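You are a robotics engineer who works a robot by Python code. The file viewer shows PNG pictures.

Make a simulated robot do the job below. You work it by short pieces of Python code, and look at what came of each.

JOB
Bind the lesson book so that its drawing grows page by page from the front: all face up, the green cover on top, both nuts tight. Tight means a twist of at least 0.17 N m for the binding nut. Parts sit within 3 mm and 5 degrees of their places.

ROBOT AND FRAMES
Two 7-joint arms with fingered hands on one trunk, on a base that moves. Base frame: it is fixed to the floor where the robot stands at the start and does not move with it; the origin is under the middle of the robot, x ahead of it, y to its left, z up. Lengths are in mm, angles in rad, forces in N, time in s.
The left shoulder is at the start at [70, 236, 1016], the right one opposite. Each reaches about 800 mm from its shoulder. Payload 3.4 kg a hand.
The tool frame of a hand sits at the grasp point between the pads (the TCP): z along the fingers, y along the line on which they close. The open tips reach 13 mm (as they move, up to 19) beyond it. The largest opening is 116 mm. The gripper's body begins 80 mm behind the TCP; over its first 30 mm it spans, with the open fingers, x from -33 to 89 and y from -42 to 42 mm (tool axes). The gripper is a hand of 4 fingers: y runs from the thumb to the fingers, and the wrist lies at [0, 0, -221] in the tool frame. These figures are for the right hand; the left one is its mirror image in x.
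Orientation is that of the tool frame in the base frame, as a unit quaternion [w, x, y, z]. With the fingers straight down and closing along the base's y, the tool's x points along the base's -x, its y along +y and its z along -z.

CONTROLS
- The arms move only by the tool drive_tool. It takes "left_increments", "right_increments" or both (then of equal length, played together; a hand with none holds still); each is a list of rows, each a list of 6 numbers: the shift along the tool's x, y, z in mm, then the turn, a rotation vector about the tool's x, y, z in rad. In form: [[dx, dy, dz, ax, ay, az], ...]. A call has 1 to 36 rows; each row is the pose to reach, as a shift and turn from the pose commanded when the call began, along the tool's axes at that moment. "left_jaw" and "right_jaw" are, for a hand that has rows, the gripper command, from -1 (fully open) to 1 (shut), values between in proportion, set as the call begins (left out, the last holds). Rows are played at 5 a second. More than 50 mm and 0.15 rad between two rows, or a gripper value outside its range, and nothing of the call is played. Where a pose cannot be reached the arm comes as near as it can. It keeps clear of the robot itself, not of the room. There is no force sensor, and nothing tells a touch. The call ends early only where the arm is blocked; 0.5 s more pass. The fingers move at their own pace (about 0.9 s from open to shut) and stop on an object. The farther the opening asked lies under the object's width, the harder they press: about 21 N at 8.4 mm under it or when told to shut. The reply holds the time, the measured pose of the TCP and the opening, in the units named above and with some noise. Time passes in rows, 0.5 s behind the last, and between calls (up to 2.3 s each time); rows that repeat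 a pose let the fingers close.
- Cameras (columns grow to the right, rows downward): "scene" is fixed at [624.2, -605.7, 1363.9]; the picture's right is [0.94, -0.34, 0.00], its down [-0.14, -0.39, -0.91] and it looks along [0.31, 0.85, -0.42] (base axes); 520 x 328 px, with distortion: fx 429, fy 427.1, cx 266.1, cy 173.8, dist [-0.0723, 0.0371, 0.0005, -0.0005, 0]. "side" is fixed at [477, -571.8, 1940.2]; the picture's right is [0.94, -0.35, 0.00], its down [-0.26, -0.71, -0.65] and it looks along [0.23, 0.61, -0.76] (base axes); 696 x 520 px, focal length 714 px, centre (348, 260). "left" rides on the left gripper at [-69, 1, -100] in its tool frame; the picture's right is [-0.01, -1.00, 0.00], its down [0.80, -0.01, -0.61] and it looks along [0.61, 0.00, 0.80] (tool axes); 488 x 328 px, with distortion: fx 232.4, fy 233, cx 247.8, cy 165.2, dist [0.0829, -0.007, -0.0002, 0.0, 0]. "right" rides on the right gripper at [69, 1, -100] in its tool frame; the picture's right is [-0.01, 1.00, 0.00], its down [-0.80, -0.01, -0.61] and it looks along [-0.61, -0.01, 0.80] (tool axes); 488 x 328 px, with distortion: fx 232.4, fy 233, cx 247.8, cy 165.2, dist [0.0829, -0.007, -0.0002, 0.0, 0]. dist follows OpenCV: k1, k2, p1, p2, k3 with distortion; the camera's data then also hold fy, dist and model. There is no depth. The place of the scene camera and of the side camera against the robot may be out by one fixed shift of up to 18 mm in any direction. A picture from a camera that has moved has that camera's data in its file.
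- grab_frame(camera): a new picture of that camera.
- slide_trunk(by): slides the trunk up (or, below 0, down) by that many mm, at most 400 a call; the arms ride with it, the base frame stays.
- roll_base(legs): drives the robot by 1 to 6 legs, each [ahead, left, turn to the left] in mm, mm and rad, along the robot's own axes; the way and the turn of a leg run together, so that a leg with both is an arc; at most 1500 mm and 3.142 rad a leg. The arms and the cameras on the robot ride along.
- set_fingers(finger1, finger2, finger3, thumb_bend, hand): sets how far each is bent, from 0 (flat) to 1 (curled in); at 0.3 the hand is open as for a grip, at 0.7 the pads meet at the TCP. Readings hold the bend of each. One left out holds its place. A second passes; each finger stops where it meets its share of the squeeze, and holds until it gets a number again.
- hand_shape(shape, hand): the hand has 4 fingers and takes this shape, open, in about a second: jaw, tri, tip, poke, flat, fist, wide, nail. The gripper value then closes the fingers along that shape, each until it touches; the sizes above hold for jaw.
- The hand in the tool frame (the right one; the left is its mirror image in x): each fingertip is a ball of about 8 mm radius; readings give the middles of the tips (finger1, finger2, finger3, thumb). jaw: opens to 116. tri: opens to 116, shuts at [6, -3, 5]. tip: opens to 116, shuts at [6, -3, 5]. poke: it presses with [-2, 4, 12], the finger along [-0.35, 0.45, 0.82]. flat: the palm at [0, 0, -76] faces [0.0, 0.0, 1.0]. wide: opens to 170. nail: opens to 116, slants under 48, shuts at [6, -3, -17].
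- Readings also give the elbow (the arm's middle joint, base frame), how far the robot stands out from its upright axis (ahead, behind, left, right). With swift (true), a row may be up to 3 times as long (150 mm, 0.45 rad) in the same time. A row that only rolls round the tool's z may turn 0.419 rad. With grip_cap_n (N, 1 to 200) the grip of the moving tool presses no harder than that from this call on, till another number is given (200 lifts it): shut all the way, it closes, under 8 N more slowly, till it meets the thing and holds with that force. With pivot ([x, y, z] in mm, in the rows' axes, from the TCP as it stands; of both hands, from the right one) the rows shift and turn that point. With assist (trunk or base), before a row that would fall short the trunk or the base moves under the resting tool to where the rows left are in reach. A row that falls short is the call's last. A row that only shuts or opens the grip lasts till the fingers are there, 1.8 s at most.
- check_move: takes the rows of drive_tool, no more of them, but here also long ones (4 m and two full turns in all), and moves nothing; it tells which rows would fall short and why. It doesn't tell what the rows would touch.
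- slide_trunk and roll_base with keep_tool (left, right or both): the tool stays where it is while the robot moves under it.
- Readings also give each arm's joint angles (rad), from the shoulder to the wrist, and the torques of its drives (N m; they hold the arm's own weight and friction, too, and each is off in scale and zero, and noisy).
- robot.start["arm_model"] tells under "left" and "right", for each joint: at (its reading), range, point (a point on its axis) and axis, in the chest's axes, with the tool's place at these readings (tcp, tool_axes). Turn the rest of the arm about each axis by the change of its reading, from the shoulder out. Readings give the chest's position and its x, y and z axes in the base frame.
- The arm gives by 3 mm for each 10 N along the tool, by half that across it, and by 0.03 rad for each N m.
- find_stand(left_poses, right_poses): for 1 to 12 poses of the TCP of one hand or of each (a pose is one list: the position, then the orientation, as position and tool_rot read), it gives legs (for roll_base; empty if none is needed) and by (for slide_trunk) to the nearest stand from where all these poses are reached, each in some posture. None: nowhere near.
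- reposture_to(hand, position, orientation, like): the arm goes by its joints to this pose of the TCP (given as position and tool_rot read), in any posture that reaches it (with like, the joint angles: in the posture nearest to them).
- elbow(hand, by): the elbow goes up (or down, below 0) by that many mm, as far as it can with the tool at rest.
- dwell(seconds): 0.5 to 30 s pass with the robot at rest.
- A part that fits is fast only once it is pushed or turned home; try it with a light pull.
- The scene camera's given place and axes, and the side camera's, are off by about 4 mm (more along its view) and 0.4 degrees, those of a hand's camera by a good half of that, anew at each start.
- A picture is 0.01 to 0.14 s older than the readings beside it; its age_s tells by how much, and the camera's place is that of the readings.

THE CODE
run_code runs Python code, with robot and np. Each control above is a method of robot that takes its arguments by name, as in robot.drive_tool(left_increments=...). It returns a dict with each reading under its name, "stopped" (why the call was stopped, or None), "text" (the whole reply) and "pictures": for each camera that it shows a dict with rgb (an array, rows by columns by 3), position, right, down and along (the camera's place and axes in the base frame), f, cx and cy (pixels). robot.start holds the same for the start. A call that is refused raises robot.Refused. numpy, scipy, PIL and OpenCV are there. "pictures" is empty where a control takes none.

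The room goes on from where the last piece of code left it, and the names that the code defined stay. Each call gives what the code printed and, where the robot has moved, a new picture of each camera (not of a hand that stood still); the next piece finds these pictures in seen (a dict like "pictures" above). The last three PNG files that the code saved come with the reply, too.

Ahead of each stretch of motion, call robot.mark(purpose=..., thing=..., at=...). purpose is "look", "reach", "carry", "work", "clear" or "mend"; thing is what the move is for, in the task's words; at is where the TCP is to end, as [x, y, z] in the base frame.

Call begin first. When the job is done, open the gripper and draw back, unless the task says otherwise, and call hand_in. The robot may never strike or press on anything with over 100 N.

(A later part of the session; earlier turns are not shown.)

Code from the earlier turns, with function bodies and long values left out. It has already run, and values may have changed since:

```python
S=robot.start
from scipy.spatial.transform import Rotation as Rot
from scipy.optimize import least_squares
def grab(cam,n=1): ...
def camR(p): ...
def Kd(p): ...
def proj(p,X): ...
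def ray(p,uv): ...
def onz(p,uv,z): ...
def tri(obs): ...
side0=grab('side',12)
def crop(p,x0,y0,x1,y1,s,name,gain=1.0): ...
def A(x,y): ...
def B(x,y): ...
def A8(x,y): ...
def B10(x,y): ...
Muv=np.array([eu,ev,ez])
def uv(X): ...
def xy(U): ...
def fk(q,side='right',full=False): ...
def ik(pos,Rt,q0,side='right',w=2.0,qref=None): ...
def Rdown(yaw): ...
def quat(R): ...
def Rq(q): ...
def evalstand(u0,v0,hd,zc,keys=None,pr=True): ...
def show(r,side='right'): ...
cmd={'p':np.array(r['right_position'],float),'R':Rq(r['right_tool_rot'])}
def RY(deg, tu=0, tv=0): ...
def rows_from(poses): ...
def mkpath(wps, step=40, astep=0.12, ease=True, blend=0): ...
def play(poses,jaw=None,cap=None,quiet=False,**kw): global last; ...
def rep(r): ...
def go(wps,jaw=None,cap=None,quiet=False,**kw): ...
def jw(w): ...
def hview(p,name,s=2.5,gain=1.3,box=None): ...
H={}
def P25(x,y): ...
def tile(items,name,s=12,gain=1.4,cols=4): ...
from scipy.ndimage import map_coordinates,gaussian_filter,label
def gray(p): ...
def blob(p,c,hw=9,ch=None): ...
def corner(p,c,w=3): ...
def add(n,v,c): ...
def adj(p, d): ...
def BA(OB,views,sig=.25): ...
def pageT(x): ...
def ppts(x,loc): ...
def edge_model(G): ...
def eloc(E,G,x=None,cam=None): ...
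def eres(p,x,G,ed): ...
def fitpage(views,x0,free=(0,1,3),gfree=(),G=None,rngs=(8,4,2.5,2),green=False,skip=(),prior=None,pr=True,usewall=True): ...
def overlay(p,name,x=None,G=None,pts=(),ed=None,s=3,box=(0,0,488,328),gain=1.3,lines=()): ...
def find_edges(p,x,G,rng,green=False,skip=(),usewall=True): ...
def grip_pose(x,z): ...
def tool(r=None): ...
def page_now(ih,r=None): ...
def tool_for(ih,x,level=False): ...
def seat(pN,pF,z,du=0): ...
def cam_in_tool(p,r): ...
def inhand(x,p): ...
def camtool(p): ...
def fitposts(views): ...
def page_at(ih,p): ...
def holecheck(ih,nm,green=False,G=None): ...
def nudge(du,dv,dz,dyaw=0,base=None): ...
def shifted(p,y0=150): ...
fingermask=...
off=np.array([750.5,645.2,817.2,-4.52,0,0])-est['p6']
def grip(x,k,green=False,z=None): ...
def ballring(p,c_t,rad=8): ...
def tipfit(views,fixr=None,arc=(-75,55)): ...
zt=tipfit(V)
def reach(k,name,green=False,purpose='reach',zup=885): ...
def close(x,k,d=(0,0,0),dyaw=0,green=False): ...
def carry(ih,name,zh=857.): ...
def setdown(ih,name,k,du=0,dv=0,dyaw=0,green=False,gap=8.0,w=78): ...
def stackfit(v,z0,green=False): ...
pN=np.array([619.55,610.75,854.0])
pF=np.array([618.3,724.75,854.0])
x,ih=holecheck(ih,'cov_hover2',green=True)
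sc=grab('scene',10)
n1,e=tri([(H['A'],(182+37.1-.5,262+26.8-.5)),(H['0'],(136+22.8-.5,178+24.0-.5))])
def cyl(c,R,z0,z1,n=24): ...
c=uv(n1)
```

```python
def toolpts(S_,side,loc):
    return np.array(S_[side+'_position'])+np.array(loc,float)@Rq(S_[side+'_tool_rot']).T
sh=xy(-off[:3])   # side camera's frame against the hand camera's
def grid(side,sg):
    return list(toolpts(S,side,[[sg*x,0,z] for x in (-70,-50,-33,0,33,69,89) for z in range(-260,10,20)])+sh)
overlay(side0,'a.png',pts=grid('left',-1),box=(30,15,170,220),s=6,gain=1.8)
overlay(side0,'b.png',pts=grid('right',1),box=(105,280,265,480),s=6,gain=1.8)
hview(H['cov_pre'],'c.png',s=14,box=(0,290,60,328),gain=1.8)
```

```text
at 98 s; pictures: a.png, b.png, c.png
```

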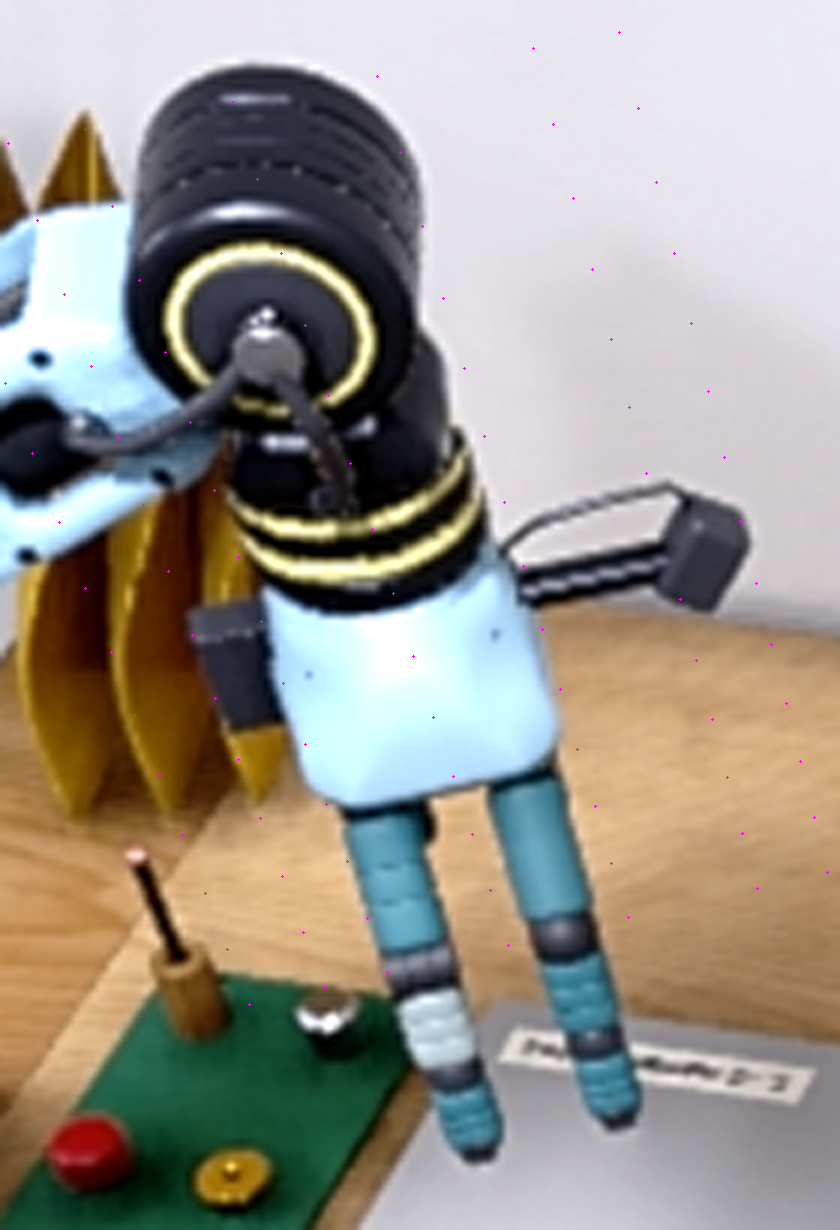

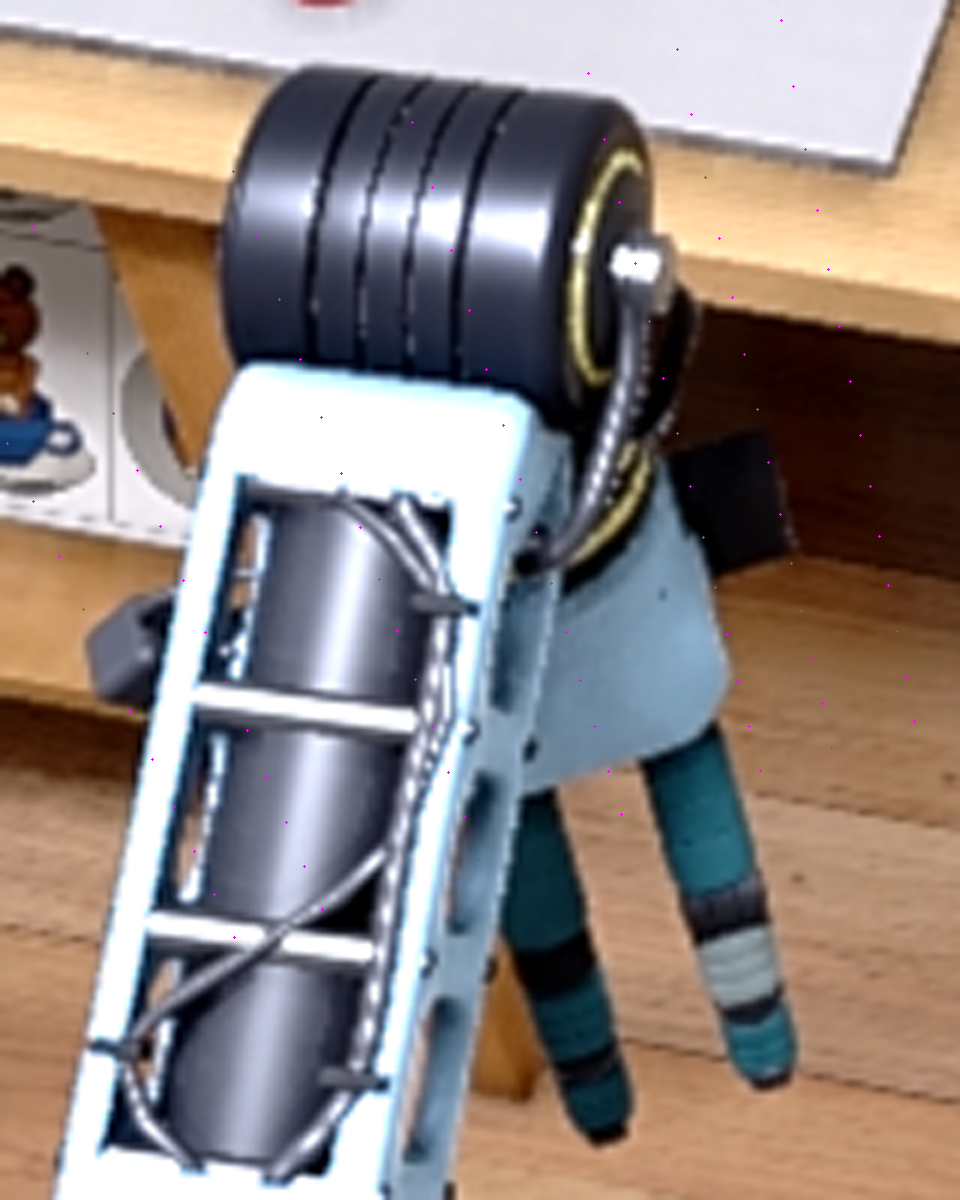

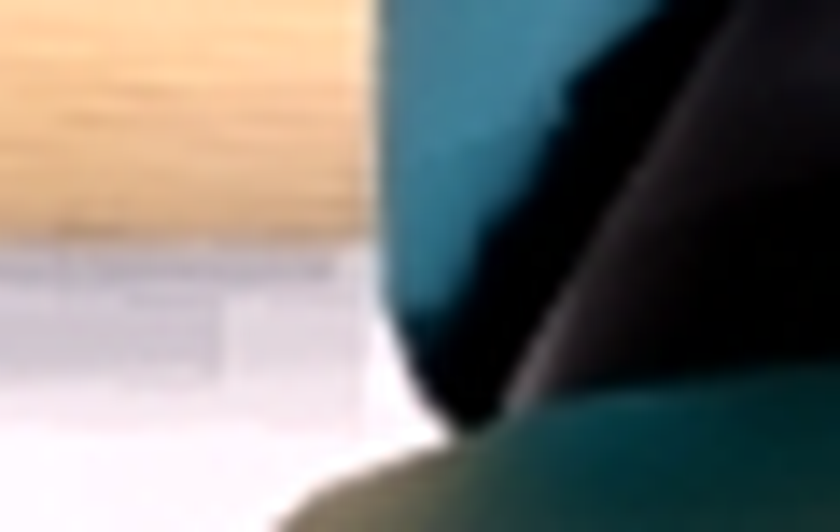

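```python
TILT=14.
N1=np.array([654.,1067.5,812.5]);N2=np.array([706.,1065.5,812.5])
print(Muv@RY(0,tu=TILT)[:,2])
robot.mark(purpose='reach',thing='the first nut',at=[float(a) for a in xy(N1+[0,6,0])])
p=uv(cmd['p'])
r=go([((p[0],p[1],890),cmd['R']),((654,865,895),RY(0,tu=TILT))],step=36,astep=.06,blend=20)
H['N0']=grab('right',8)
r=robot.hand_shape(shape='nail',hand='right');last=r;print(r['right_fingertips'],r['right_bend'],r['right_width']);rep(r)
H['N0b']=grab('right',8);hview(H['N0'],'a.png',s=2);hview(H['N0b'],'b.png',s=2)
```

```text
[-0.    0.24 -0.97]
t 100.6 stop None ["right joints allow a turn about the tool's z of: [3.84, -2.269]"] | uvz [659.21 864.96 895.3 ] err [ 5.21 -0.04  0.3 ] rerr [-0.11  0.2  -0.15] w 77.3 elbow [ 852.  577. 1152.]
    q [1.508, 0.915, -1.667, 1.702, 1.328, -1.26, -0.726] tau [10.62, 0.81, 5.31, -0.11, 0.0, 0.37, 0.21] chest z 1167.8
[[19.7, 65.5, 5.1], [-19.2, 65.6, 5.2], [-19.1, -66.2, 5.3], [18.7, -65.8, 4.8]] [0.3, 0.3, 0.3, 0.31] 114.9
t 101.5 stop None [] | uvz [658.97 865.16 894.9 ] err [ 4.97  0.16 -0.1 ] rerr [ 0.04  0.24 -0.14] w 114.9 elbow [ 852.  577. 1152.]
    q [1.506, 0.916, -1.667, 1.703, 1.326, -1.258, -0.724] tau [11.21, 1.2, 5.82, 0.39, 0.08, 0.32, 0.27] chest z 1167.8
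at 102 s; pictures: scene, right, side, a.png, b.png
```

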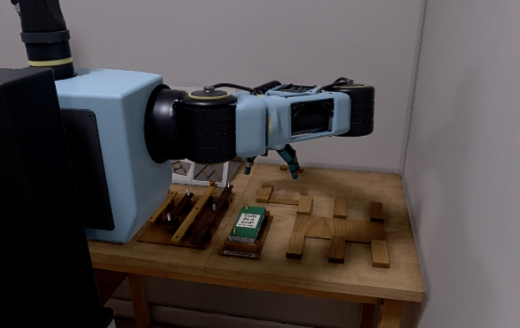

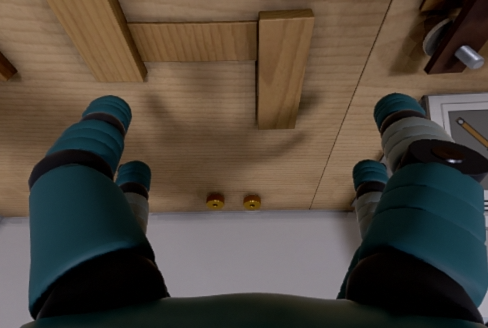

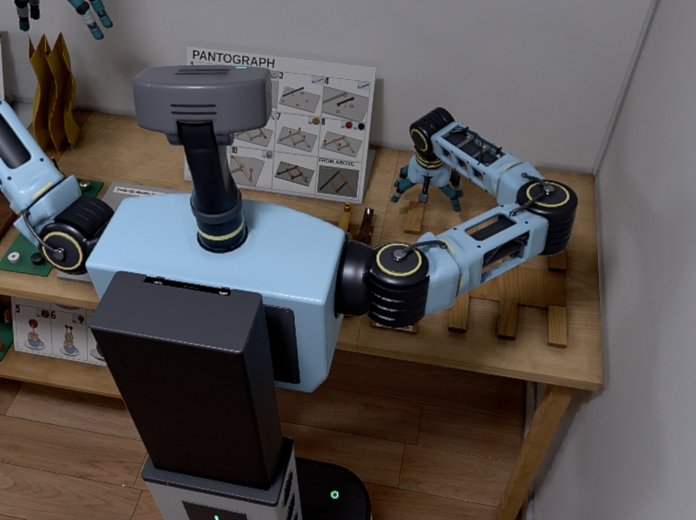

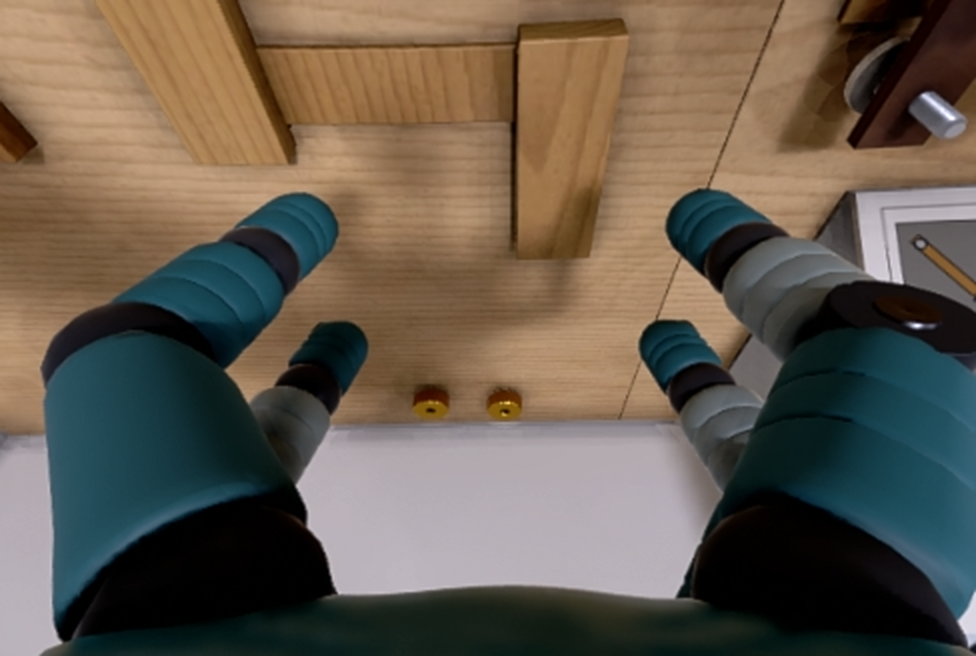

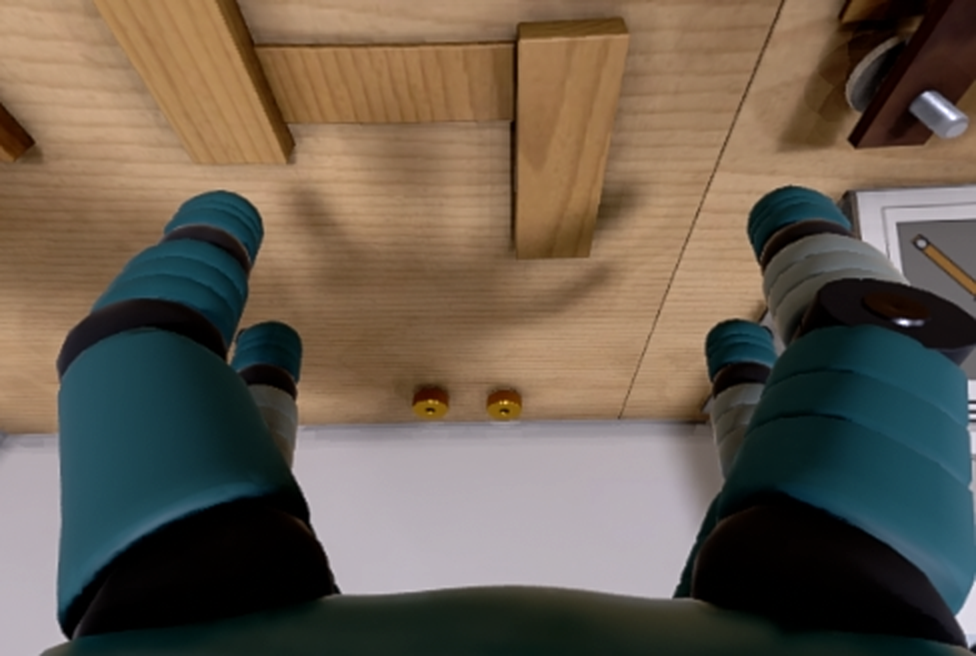

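```python
def resync(r=None,w=1.0):
    r=r or last;p=grab('right',1);t,R=camtool(p);t2,R2=tool(r)
    pm=(t+t2)/2;Rm=Rot.from_matrix(np.array([R,R2])).mean().as_matrix()
    cmd['p']=cmd['p']+w*(pm-cmd['p']);cmd['R']=Rot.from_rotvec(w*Rot.from_matrix(Rm@cmd['R'].T).as_rotvec()).as_matrix()@cmd['R']
    print('resync',uv(cmd['p']))
r=robot.roll_base(legs=[[105,0,0]]);last=r;resync();rep(r);print(uv(list(r['robot x, y, heading'][:2])+[0]),r['robot x, y, heading'])
H['N1']=grab('right',8)
r=go([((657,1035,850),RY(0,tu=TILT))],jaw=jw(40),step=22)
print(r['right_fingertips'],r['right_bend'])
H['N2']=grab('right',8);hview(H['N1'],'a.png',s=2);hview(H['N2'],'b.png',s=2.5)
```

```text
resync [656.17 971.76 893.26]
t 103.8 stop None [] | uvz [657.23 971.73 893.4 ] err [ 1.06 -0.03  0.14] rerr [-0.01  0.08  0.  ] w 114.9 elbow [ 852.  682. 1152.]
    q [1.506, 0.915, -1.667, 1.703, 1.326, -1.258, -0.724] tau [11.06, 1.39, 5.85, 0.77, -0.03, 0.36, 0.2] chest z 1169.0
[418.64 423.97   0.  ] [579.7, 137.7, 1.023]
t 105.4 stop None ["right joints allow a turn about the tool's z of: [4.014, -2.094]"] | uvz [ 656.15 1034.03  849.9 ] err [-0.85 -0.97 -0.1 ] rerr [ 0.04  0.24 -0.14] w 40.3 elbow [ 809.  717. 1130.]
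    q [1.414, 0.695, -1.653, 1.3, 1.347, -1.162, -0.895] tau [12.24, 1.01, 4.46, 0.87, -0.02, 0.42, 0.24] chest z 1169.0
[[19.0, 25.9, -14.3], [-19.0, 27.1, -14.2], [-19.4, -25.8, -14.9], [19.3, -25.0, -15.9]] [0.6, 0.6, 0.6, 0.48]
at 105 s; pictures: scene, right, left, side, a.png, b.png
```

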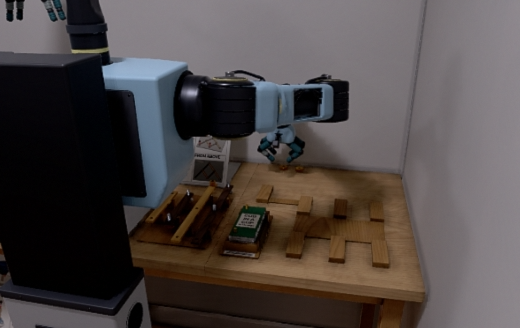

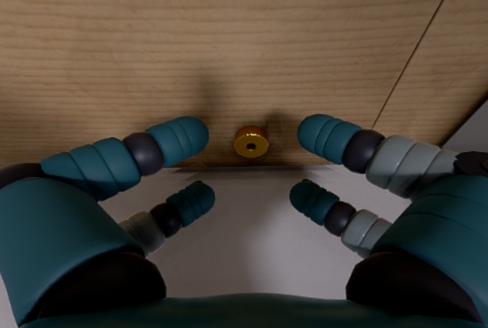

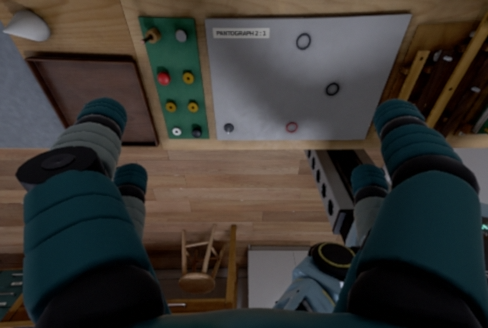

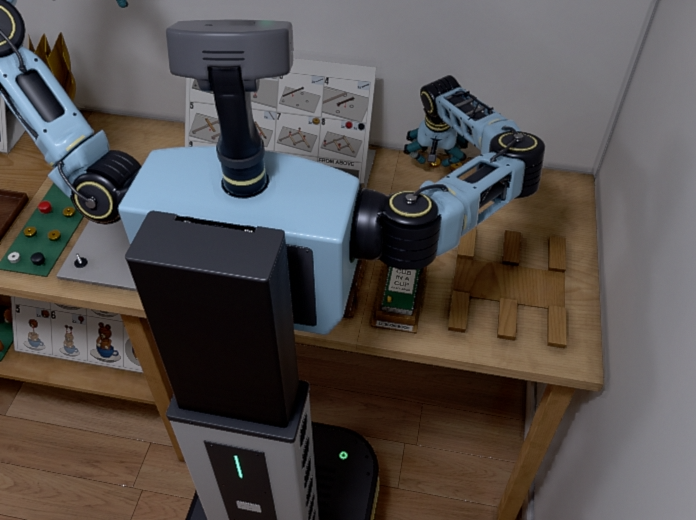

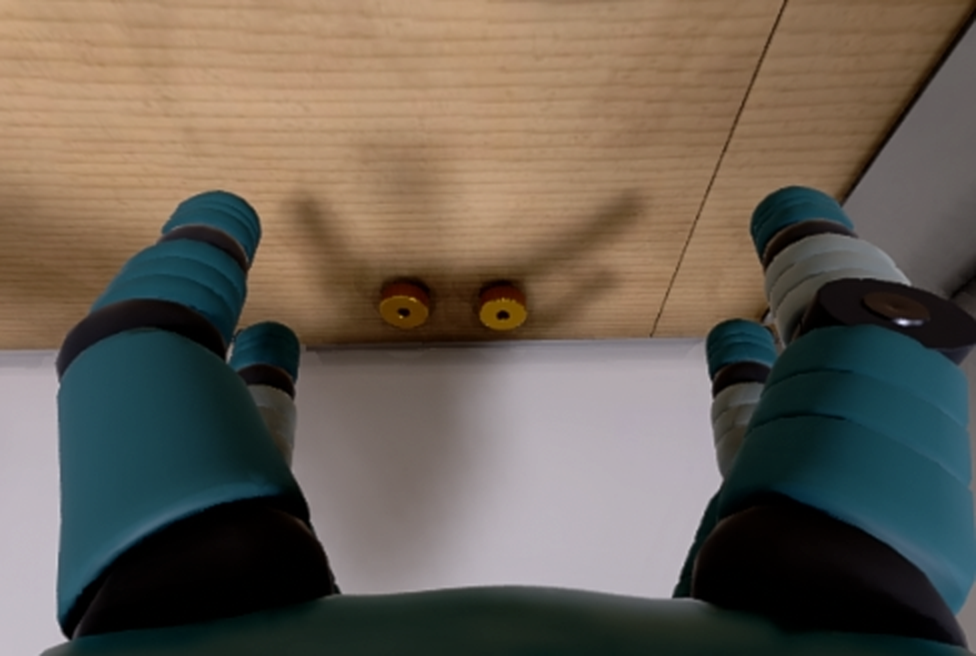

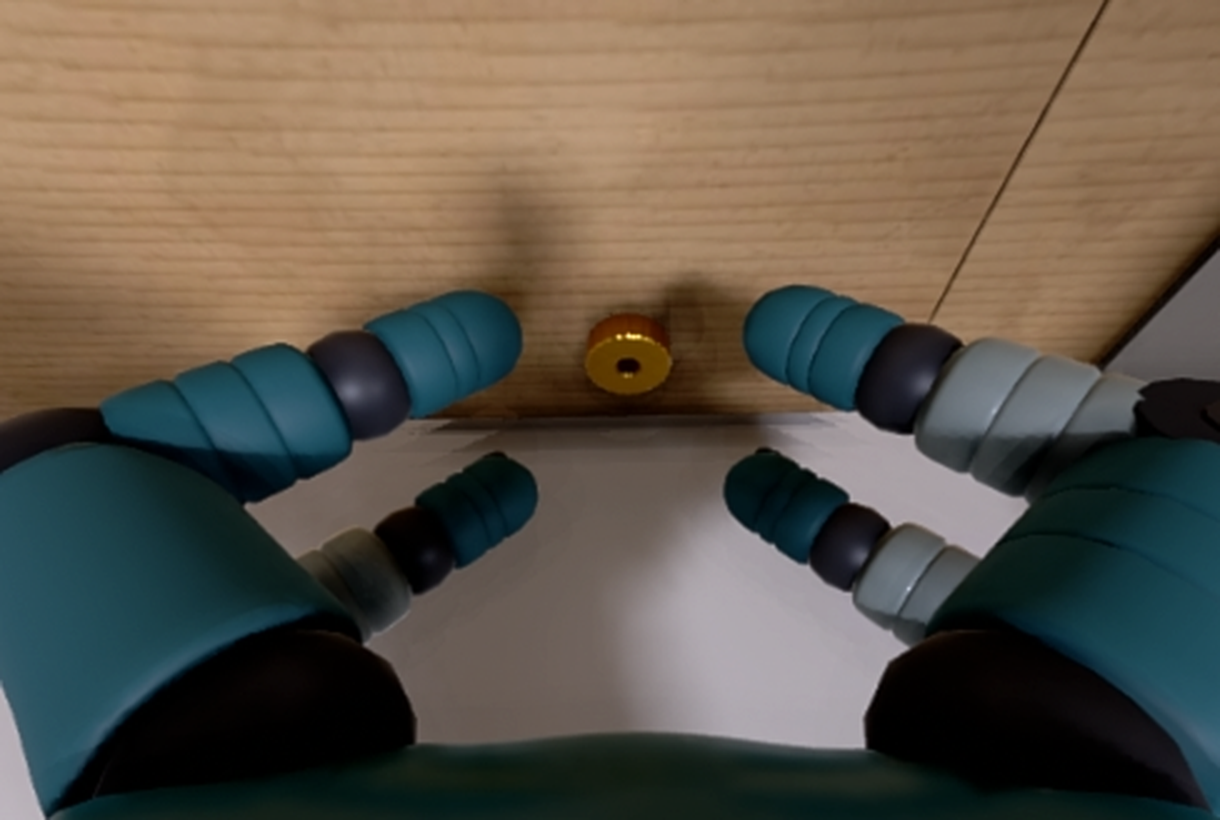

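```python
def cylfit(views,c0,R=13.,h=10.5,freez=True,rngs=(4,2.5,1.5),pr=True,rb=3.):
    # fits the top rim, the bore's rim and the near lower rim of an upright nut
    z=np.r_[c0,R,h,rb];ang=np.linspace(0,2*np.pi,48,endpoint=False)
    def model(z,kind,a):
        rad=z[5] if kind=='b' else z[3];zz=z[2]-(z[4] if kind=='l' else 0)
        return xy(np.c_[z[0]+rad*np.cos(a),z[1]+rad*np.sin(a),zz+0*a])
    for rng in rngs:
        obs=[]
        for p in views:
            im=gaussian_filter(p['rgbf'],(.4,.4,0));sat=(im[...,0]-im[...,2])/(im[...,0]+im[...,2]+8)*100;lum=im[...,1]
            cu=uv(p['position']);fa=np.arctan2(cu[1]-z[1],cu[0]-z[0]);face=np.cos(ang-fa)
            for kind,sel,g,sg in (('t',face<-.1,sat,-1),('l',face>.15,sat,-1),('b',face>-2,lum,1)):
                a=ang[sel];P=proj(p,model(z,kind,a));T=proj(p,model(z,kind,a+.02))-P;n=np.c_[T[:,1],-T[:,0]];n/=np.linalg.norm(n,axis=1)[:,None]
                C=proj(p,model(z,kind,ang)).mean(0);n*=np.sign(((P-C)*n).sum(1))[:,None];o=[]
                for ai,q,ni in zip(a,P,n):
                    s=np.arange(-rng,rng+.01,.1);qq=q+s[:,None]*ni;d=sg*np.gradient(map_coordinates(g,[qq[:,1],qq[:,0]],order=3,prefilter=False),.1);j=d.argmax()
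                    if 0<j<len(s)-1 and d[j]>4:o.append(np.r_[ai,qq[j],ni])
                if o:obs.append((p,kind,np.array(o)))
        def f(y): return np.concatenate([((proj(p,model(y,k,o[:,0]))-o[:,1:3])*o[:,3:]).sum(1) for p,k,o in obs]+[[(y[2]-c0[2])*(.01 if freez else 100)]])
        s=least_squares(f,z,loss='cauchy',f_scale=.3);z=s.x
    if pr:print('nut',z,'res',np.median(abs(s.fun)).round(2),[(k,len(o)) for _,k,o in obs])
    return z
c=uv(onz(H['N2'],P25(628,365),812.5)[0]);print(c)
zn=cylfit([H['N2']],c,freez=False)
cylfit([H['N2'],H['N1'],H['N0']],zn[:3])
c2=uv(onz(H['N1'],(403/2-.5,313/2-.5),812.5)[0]);zn2=cylfit([H['N1']],c2,freez=False);cylfit([H['N1']],zn[:3],freez=False)
overlay(H['N2'],'a.png',pts=cyl(zn,zn[3],zn[2]-zn[4],zn[2]),box=(225,118,280,175),s=18,gain=2.2)
p=H['N2'];t,R=camtool(p)
def onplane_x(px,xp):
    v=R.T@ray(p,px)[0];o=R.T@(p['position']-t);return o+v*(xp-o[0])/v[0]-zt[:3]
for nm,px,xp in [('tip',(472,338),21.5),('dip',(360,385),21.5),('mid end',(130,450),21.5),('far tip',(503,488),-16.5),('far dip',(415,548),-16.5),('far nail',(497,452),-16.5)]: print(nm,onplane_x(P25(*px),xp))
print('edge',uv(onz(p,P25(700,414),802)[0]),uv(onz(H['N1'],(300,169.3),802)[0]),uv(onz(H['N0'],(290,210),802)[0]))
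hview(p,'b.png',s=10,box=(150,110,260,235),gain=2.5)
```

```text
[ 653.6  1068.18  812.5 ]
nut [ 653.53 1068.5   812.5    11.13   10.27    3.34] res 0.19 [('t', 23), ('l', 20), ('b', 48)]
nut [ 653.47 1068.75  812.4    12.67    8.57    3.32] res 0.28 [('t', 4), ('l', 21), ('b', 48), ('t', 17), ('l', 11), ('b', 38), ('t', 20), ('l', 19), ('b', 48)]
nut [ 703.9  1065.18  812.5    14.63   12.02    3.12] res 0.12 [('t', 22), ('l', 14), ('b', 48)]
nut [ 651.76 1068.46  812.5    10.     17.33    3.41] res 0.17 [('t', 23), ('l', 15), ('b', 48)]
tip [ 18.93 -26.22 -15.84]
dip [ 18.93 -39.61 -29.36]
mid end [ 18.93 -61.91 -43.29]
far tip [-19.07 -26.73 -12.2 ]
far dip [-19.07 -40.53 -27.72]
far nail [-19.07 -29.94  -0.72]
edge [ 628.08 1104.84  802.  ] [ 592.26 1104.32  802.  ] [ 595.1  1104.03  802.  ]
at 105 s; pictures: a.png, b.png
```

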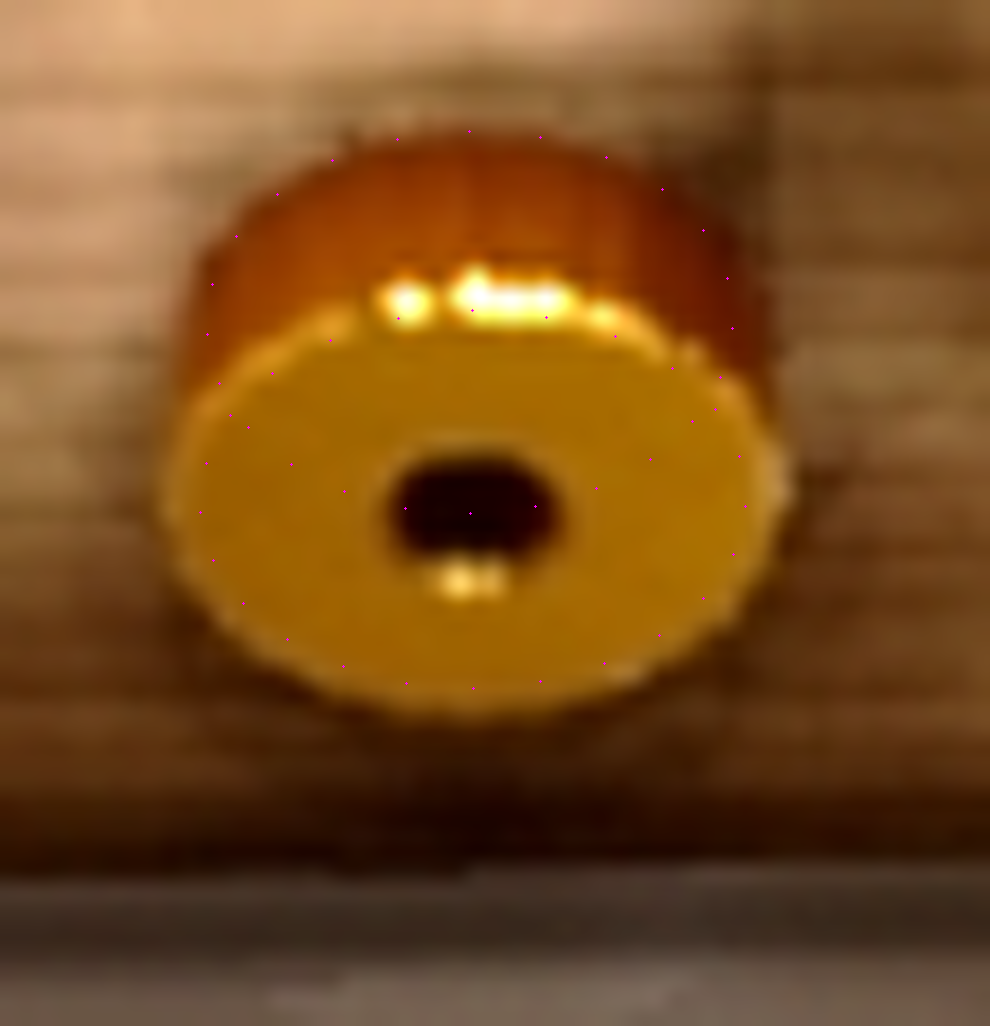

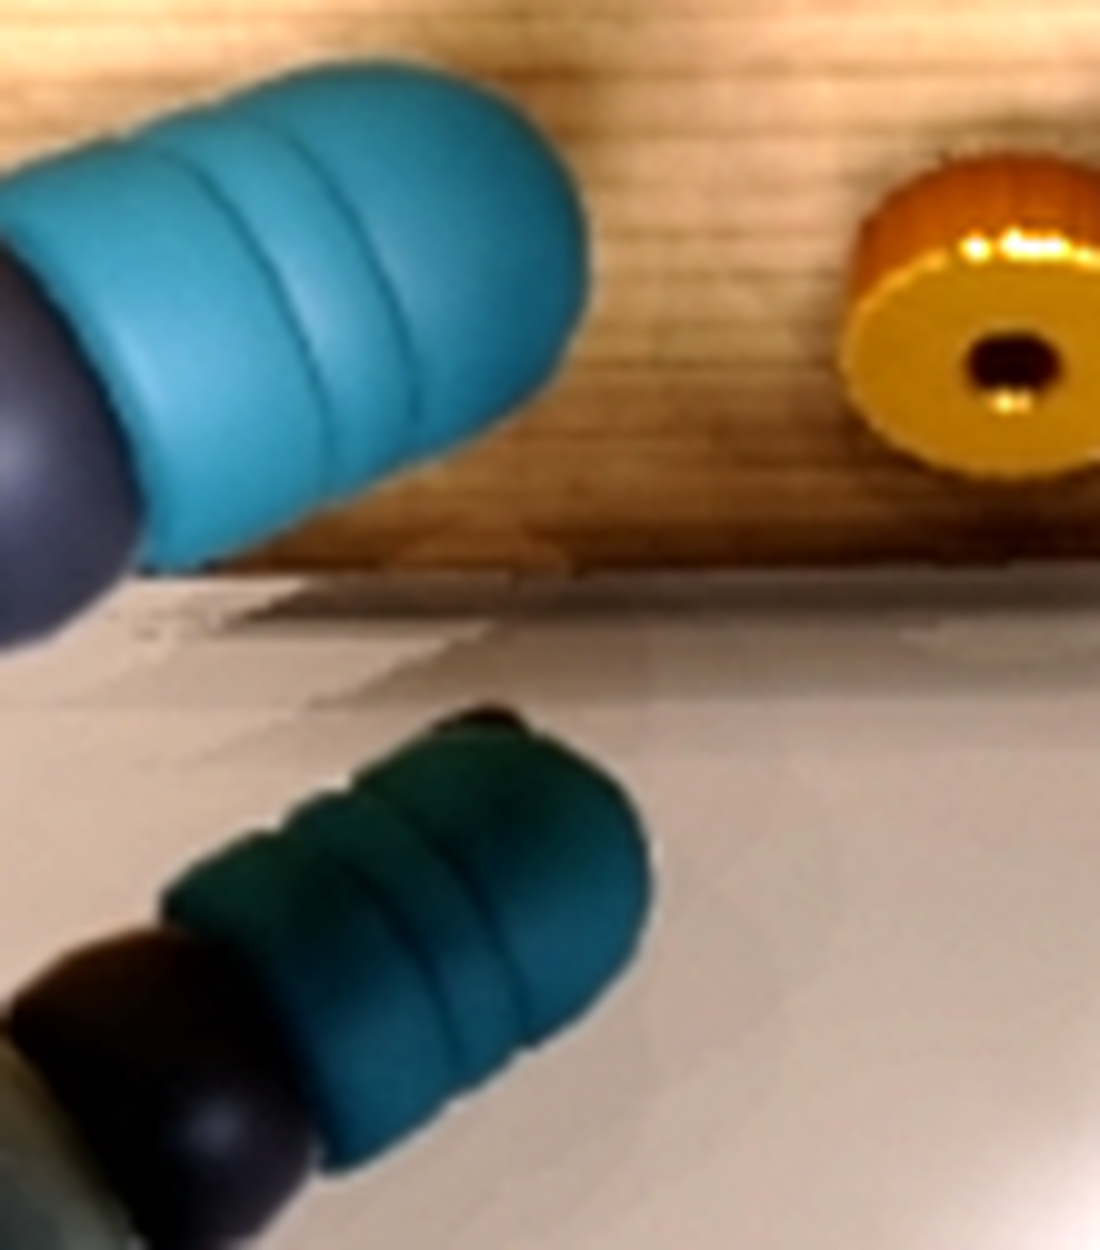

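```python
ZT=np.array([2.3,2.56,-.7])     # true tool point, in tool axes as the hand camera gives them
TAB=803.5
r=robot.roll_base(legs=[[35,0,0]],keep_tool='right');last=r;resync();rep(r);print(uv(list(r['robot x, y, heading'][:2])+[0]))
N1=np.array([653.5,1068.5,812.5])
def nut_pose(N,hball,R=None,tipz=-15.5):
    R=RY(0) if R is None else R
    return uv(xy([N[0],N[1],TAB+hball])-R@(np.array([-19,.5,tipz])+ZT)),R
g=nut_pose(N1,13.5);print(g[0])
poses=mkpath([(g[0]+[0,0,22],g[1]),(g[0]+[0,0,3],g[1])],step=12,astep=.07,blend=6)+[(xy(g[0]),g[1])]
print(robot.check_move(right_increments=rows_from(poses))['text'])
r=play(poses,jaw=jw(35.5));print(r['right_fingertips'])
H['N3']=grab('right',8);hview(H['N3'],'a.png',s=2.5,gain=1.8)
```

```text
resync [ 656.13 1035.18  851.32]
t 106.9 stop None [] | uvz [ 656.36 1034.63  850.6 ] err [ 0.23 -0.55 -0.72] rerr [-0.04 -0.11 -0.01] w 40.3 elbow [ 829.  738. 1134.]
    q [1.41, 0.81, -1.662, 1.51, 1.293, -1.173, -0.791] tau [10.81, 1.02, 4.89, 0.83, 0.12, 0.38, 0.22] chest z 1169.2
[422.03 459.69   0.  ]
[ 656.56 1051.8   800.8 ]
every row is in reach
right fingertips at the last pose, as now bent (base frame): [[1082.0, 542.0, 815.0], [1102.0, 574.0, 814.0], [1146.0, 547.0, 815.0], [1127.0, 514.0, 815.0]]
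t 109.0 stop None ["right joints allow a turn about the tool's z of: [4.014, -1.745]"] | uvz [ 657.05 1053.34  798.  ] err [ 0.49  1.54 -2.8 ] rerr [-0.1   0.06 -0.1 ] w 35.8 elbow [ 758.  775. 1105.]
    q [1.321, 0.503, -1.623, 0.93, 1.499, -1.302, -1.119] tau [13.19, 1.52, 3.18, 0.16, 0.14, 0.28, 0.3] chest z 1169.5
[[19.5, 24.7, -16.2], [-19.1, 25.1, -16.8], [-18.3, -25.5, -16.8], [18.7, -24.5, -16.4]]
at 109 s; pictures: scene, right, left, side, a.png
```

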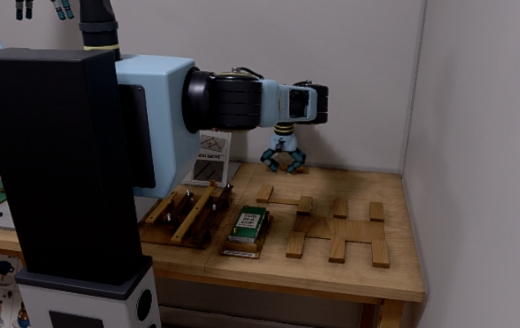

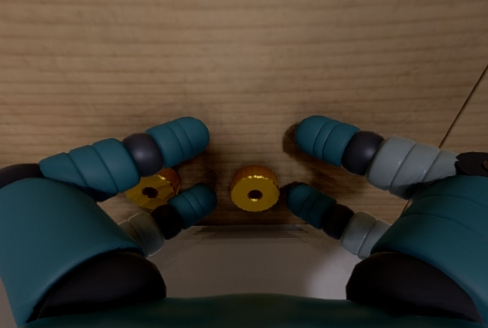

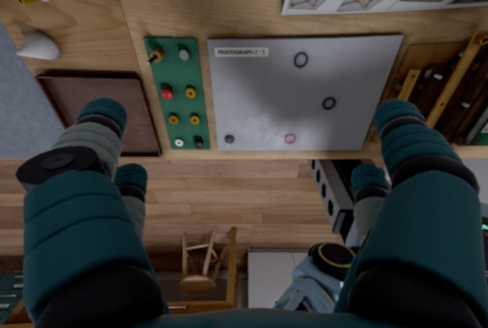

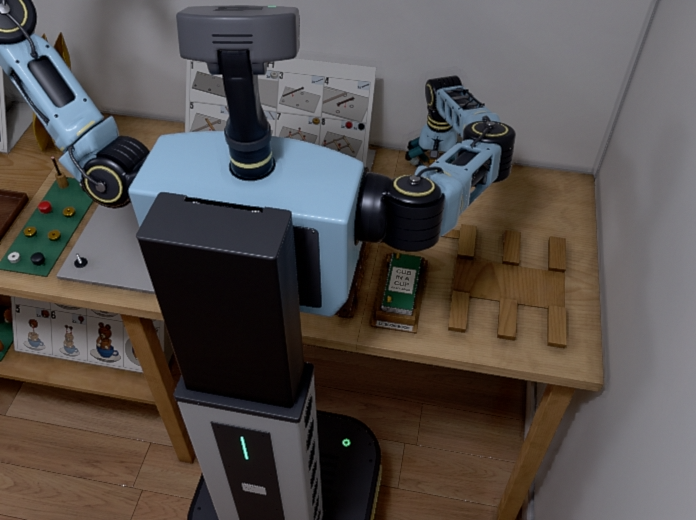

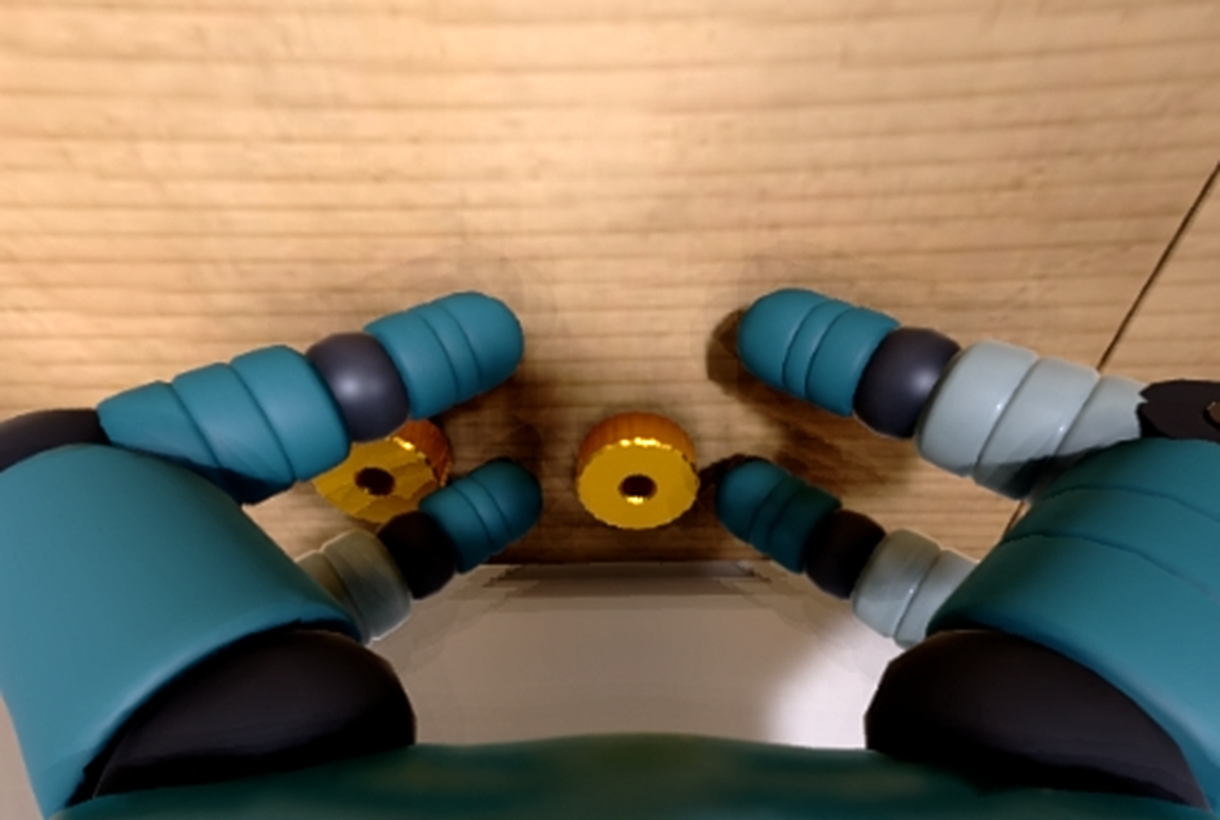

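```python
def nutfit(p,c0,R=12.7,fixz=None,fixR=True,rngs=(4,2.5,1.5),pr=True,tilt=False,amask=None):
    # top face rim (yellow against anything else) and the bore's rim; returns centre of the top face (u,v,z), R
    im=gaussian_filter(p['rgbf'],(.4,.4,0));fm=fingermask(p)
    yel=im[...,1]-im[...,2]-.25*im[...,0];lum=im[...,1]
    z=np.r_[c0,R,3.4,0,0];ang=np.linspace(0,2*np.pi,60,endpoint=False)
    def model(z,kind,a):
        rad=z[4] if kind=='b' else z[3];L=np.c_[rad*np.cos(a),rad*np.sin(a),0*a]@Rot.from_rotvec(np.radians([z[5],z[6],0])).as_matrix().T
        return xy(z[:3]+L)
    for rng in rngs:
        obs=[]
        for kind,g,sg in (('t',yel,-1),('b',lum,1)):
            a=ang if kind=='t' else ang[::3]
            P=proj(p,model(z,kind,a));T=proj(p,model(z,kind,a+.02))-P;n=np.c_[T[:,1],-T[:,0]];n/=np.linalg.norm(n,axis=1)[:,None]
            n*=np.sign(((P-P.mean(0))*n).sum(1))[:,None];o=[]
            for ai,q,ni in zip(a,P,n):
                if fm[int(q[1]),int(q[0])]:continue
                s=np.arange(-rng,rng+.01,.1);qq=q+s[:,None]*ni;d=sg*np.gradient(map_coordinates(g,[qq[:,1],qq[:,0]],order=3,prefilter=False),.1);j=d.argmax()
                if 0<j<len(s)-1 and d[j]>3:o.append(np.r_[ai,qq[j],ni])
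            if o:obs.append((kind,np.array(o)))
        def f(y):
            return np.concatenate([((proj(p,model(y,k,o[:,0]))-o[:,1:3])*o[:,3:]).sum(1)*(1 if k=='t' else .4) for k,o in obs]+[[(y[2]-fixz)*30 if fixz else 0,(y[3]-R)*30*fixR,y[5]*(.02 if tilt else 30),y[6]*(.02 if tilt else 30)]])
        s=least_squares(f,z,loss='cauchy',f_scale=.3);z=s.x
    t,Rt=camtool(p);it=Rt.T@(xy(z[:3])-t)-ZT
    if pr:print('nut',z,'res',np.median(abs(s.fun)).round(2),[(k,len(o)) for k,o in obs],'true tool axes',it)
    return z,it,[model(z,'t',ang),model(z,'b',ang[::3])]
for v in ('N2','N3'):
    z,it,M=nutfit(H[v],N1,fixz=812.5,fixR=False)
    z,it,M=nutfit(H[v],N1,R=12.5)
overlay(H['N3'],'a.png',pts=list(M[0])+list(M[1]),box=(190,155,320,230),s=10,gain=2)
```

```text
nut [ 653.61 1068.34  812.5    12.62    3.32    0.      0.  ] res 0.18 [('t', 58), ('b', 20)] true tool axes [-24.8    0.09  44.3 ]
nut [ 653.63 1067.    813.74   12.5     3.29    0.      0.  ] res 0.2 [('t', 58), ('b', 20)] true tool axes [-23.8    0.06  42.77]
nut [ 653.17 1071.05  812.5    12.41    3.81   -0.      0.  ] res 0.18 [('t', 56), ('b', 17)] true tool axes [-18.48   1.65 -13.12]
nut [ 653.16 1071.71  811.82   12.5     3.81   -0.      0.  ] res 0.21 [('t', 56), ('b', 19)] true tool axes [-19.14   1.66 -12.44]
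at 109 s; pictures: a.png
```

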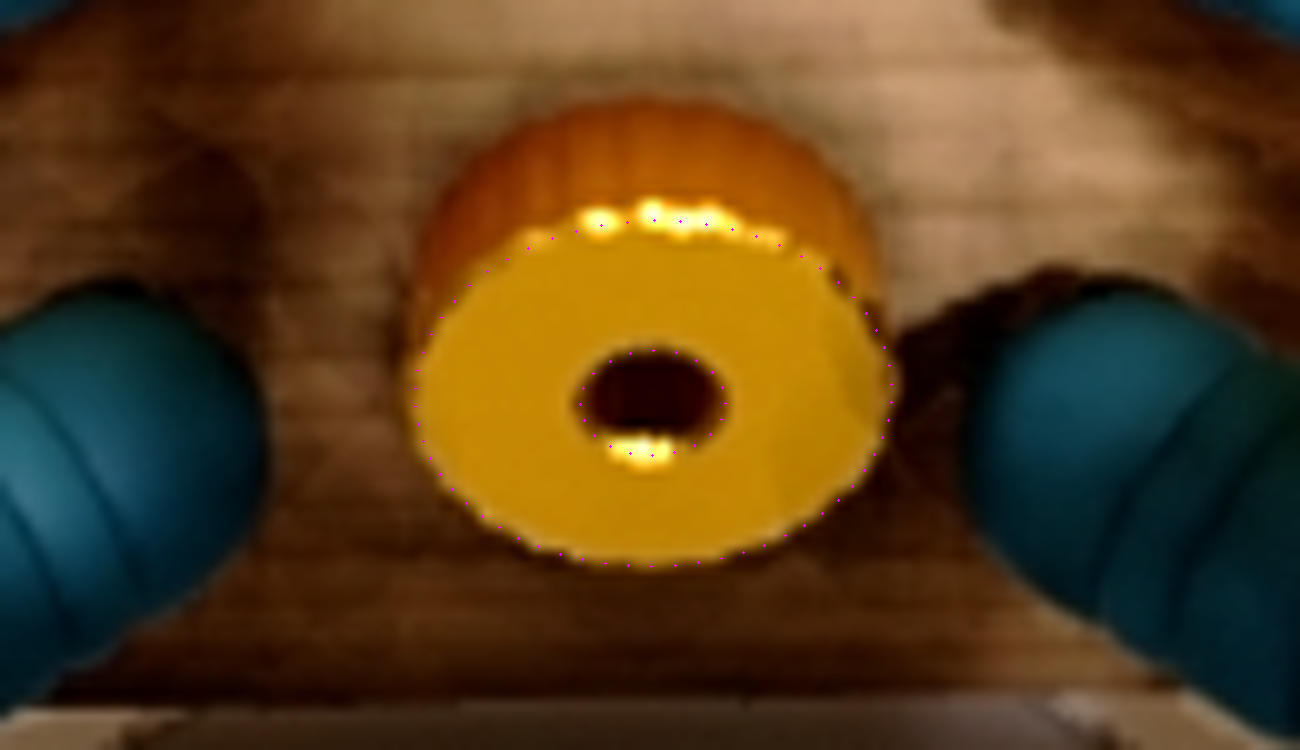

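```python
r=play([nudge(-1.4,0,-3),nudge(-1.4,0,-6)]);print(r['right_fingertips'],r['right_bend'])
H['N4']=grab('right',8);z,it,M=nutfit(H['N4'],z[:3],R=12.5)
overlay(H['N4'],'a.png',pts=list(M[0])+list(M[1]),box=(120,110,340,240),s=6,gain=2)
```

```text
t 109.7 stop None ["right joints allow a turn about the tool's z of: [4.014, -1.745]"] | uvz [ 656.3  1052.28  793.5 ] err [ 1.14  0.48 -1.3 ] rerr [-0.1   0.06 -0.1 ] w 35.7 elbow [ 758.  777. 1102.]
    q [1.312, 0.497, -1.623, 0.923, 1.494, -1.293, -1.119] tau [13.07, 2.44, 2.92, 0.56, 0.11, 0.28, 0.17] chest z 1169.5
[[19.5, 24.7, -16.2], [-19.1, 25.1, -16.8], [-18.3, -25.5, -16.8], [18.7, -24.5, -16.4]] [0.61, 0.61, 0.61, 0.48]
nut [ 653.41 1070.96  812.03   12.5     3.64   -0.     -0.  ] res 0.22 [('t', 57), ('b', 20)] true tool axes [-19.88   0.75 -17.8 ]
at 110 s; pictures: scene, right, side, a.png
```

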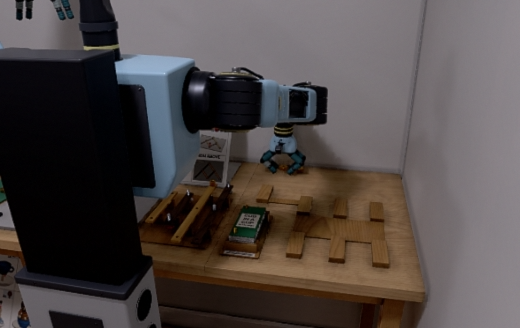

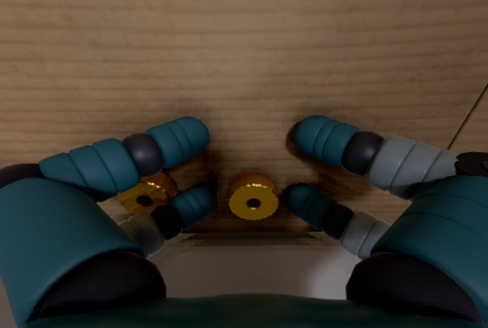

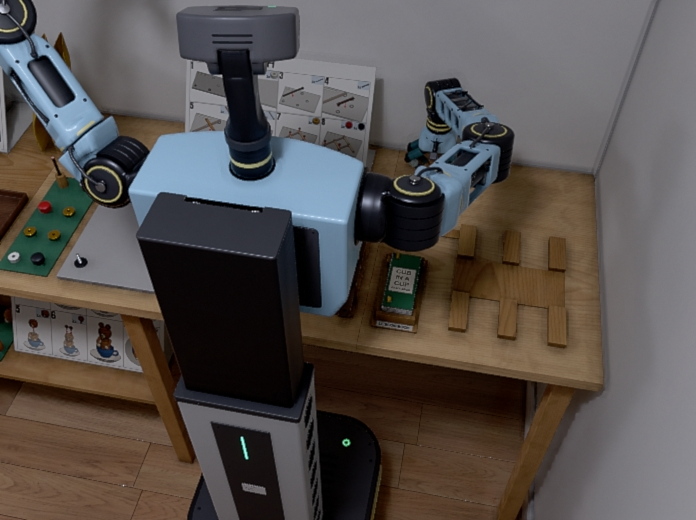

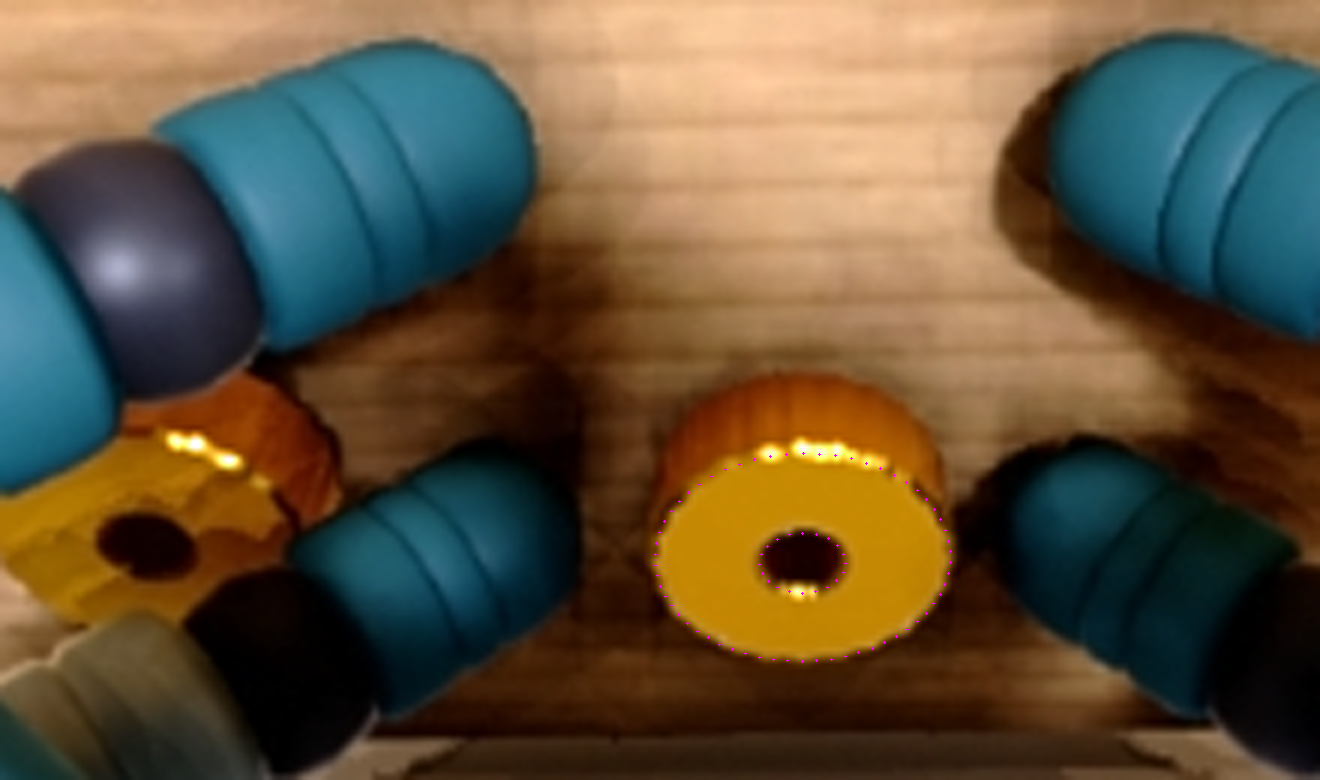

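```python
r=play([nudge(0,.5,-2.2)]);print(r['right_fingertips'],r['right_bend'])
H['N5']=grab('right',8);z,it,M=nutfit(H['N5'],z[:3],R=12.5)
overlay(H['N5'],'b.png',pts=list(M[0])+list(M[1]),box=(120,110,340,240),s=5,gain=2)
r=play([nudge(0,0,0)],jaw=1,cap=5);print(r['right_fingertips'],r['right_bend'])
H['N6']=grab('right',8);z,it,M=nutfit(H['N6'],z[:3],R=12.5,tilt=True)
overlay(H['N6'],'a.png',pts=list(M[0])+list(M[1]),box=(120,110,340,240),s=5,gain=2)
```

```text
t 110.5 stop None ["right joints allow a turn about the tool's z of: [4.014, -1.745]"] | uvz [ 656.81 1051.66  792.3 ] err [ 1.65 -0.64 -0.3 ] rerr [ 0.   0.  -0.1] w 35.0 elbow [ 756.  775. 1102.]
    q [1.307, 0.49, -1.623, 0.913, 1.494, -1.29, -1.124] tau [11.9, 2.14, 2.71, -0.63, 0.04, 0.33, 0.19] chest z 1169.1
[[19.5, 24.7, -16.2], [-19.1, 25.1, -16.8], [-18.3, -25.5, -16.8], [18.7, -24.5, -16.4]] [0.61, 0.62, 0.62, 0.48]
nut [ 652.99 1070.47  811.7    12.5     3.83   -0.      0.  ] res 0.17 [('t', 58), ('b', 17)] true tool axes [-19.23   0.49 -19.6 ]
t 111.4 stop None ["right joints allow a turn about the tool's z of: [4.014, -1.745]"] | uvz [ 657.07 1052.18  792.3 ] err [ 1.91 -0.12 -0.3 ] rerr [ 0.06  0.1  -0.1 ] w 15.8 elbow [ 756.  775. 1102.]
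    q [1.307, 0.49, -1.621, 0.911, 1.494, -1.288, -1.124] tau [11.57, 1.28, 1.99, -0.1, 0.17, 0.18, 0.21] chest z 1169.0
[[18.9, 15.4, -17.3], [-18.3, 19.2, -17.0], [-19.0, -18.3, -16.1], [20.3, -14.3, -17.1]] [0.7, 0.67, 0.68, 0.48]
nut [ 654.34 1072.78  810.68   12.5     3.87    0.56    0.38] res 0.12 [('t', 56), ('b', 19)] true tool axes [-20.22   0.12 -18.24]
at 112 s; pictures: scene, right, side, b.png, a.png
```

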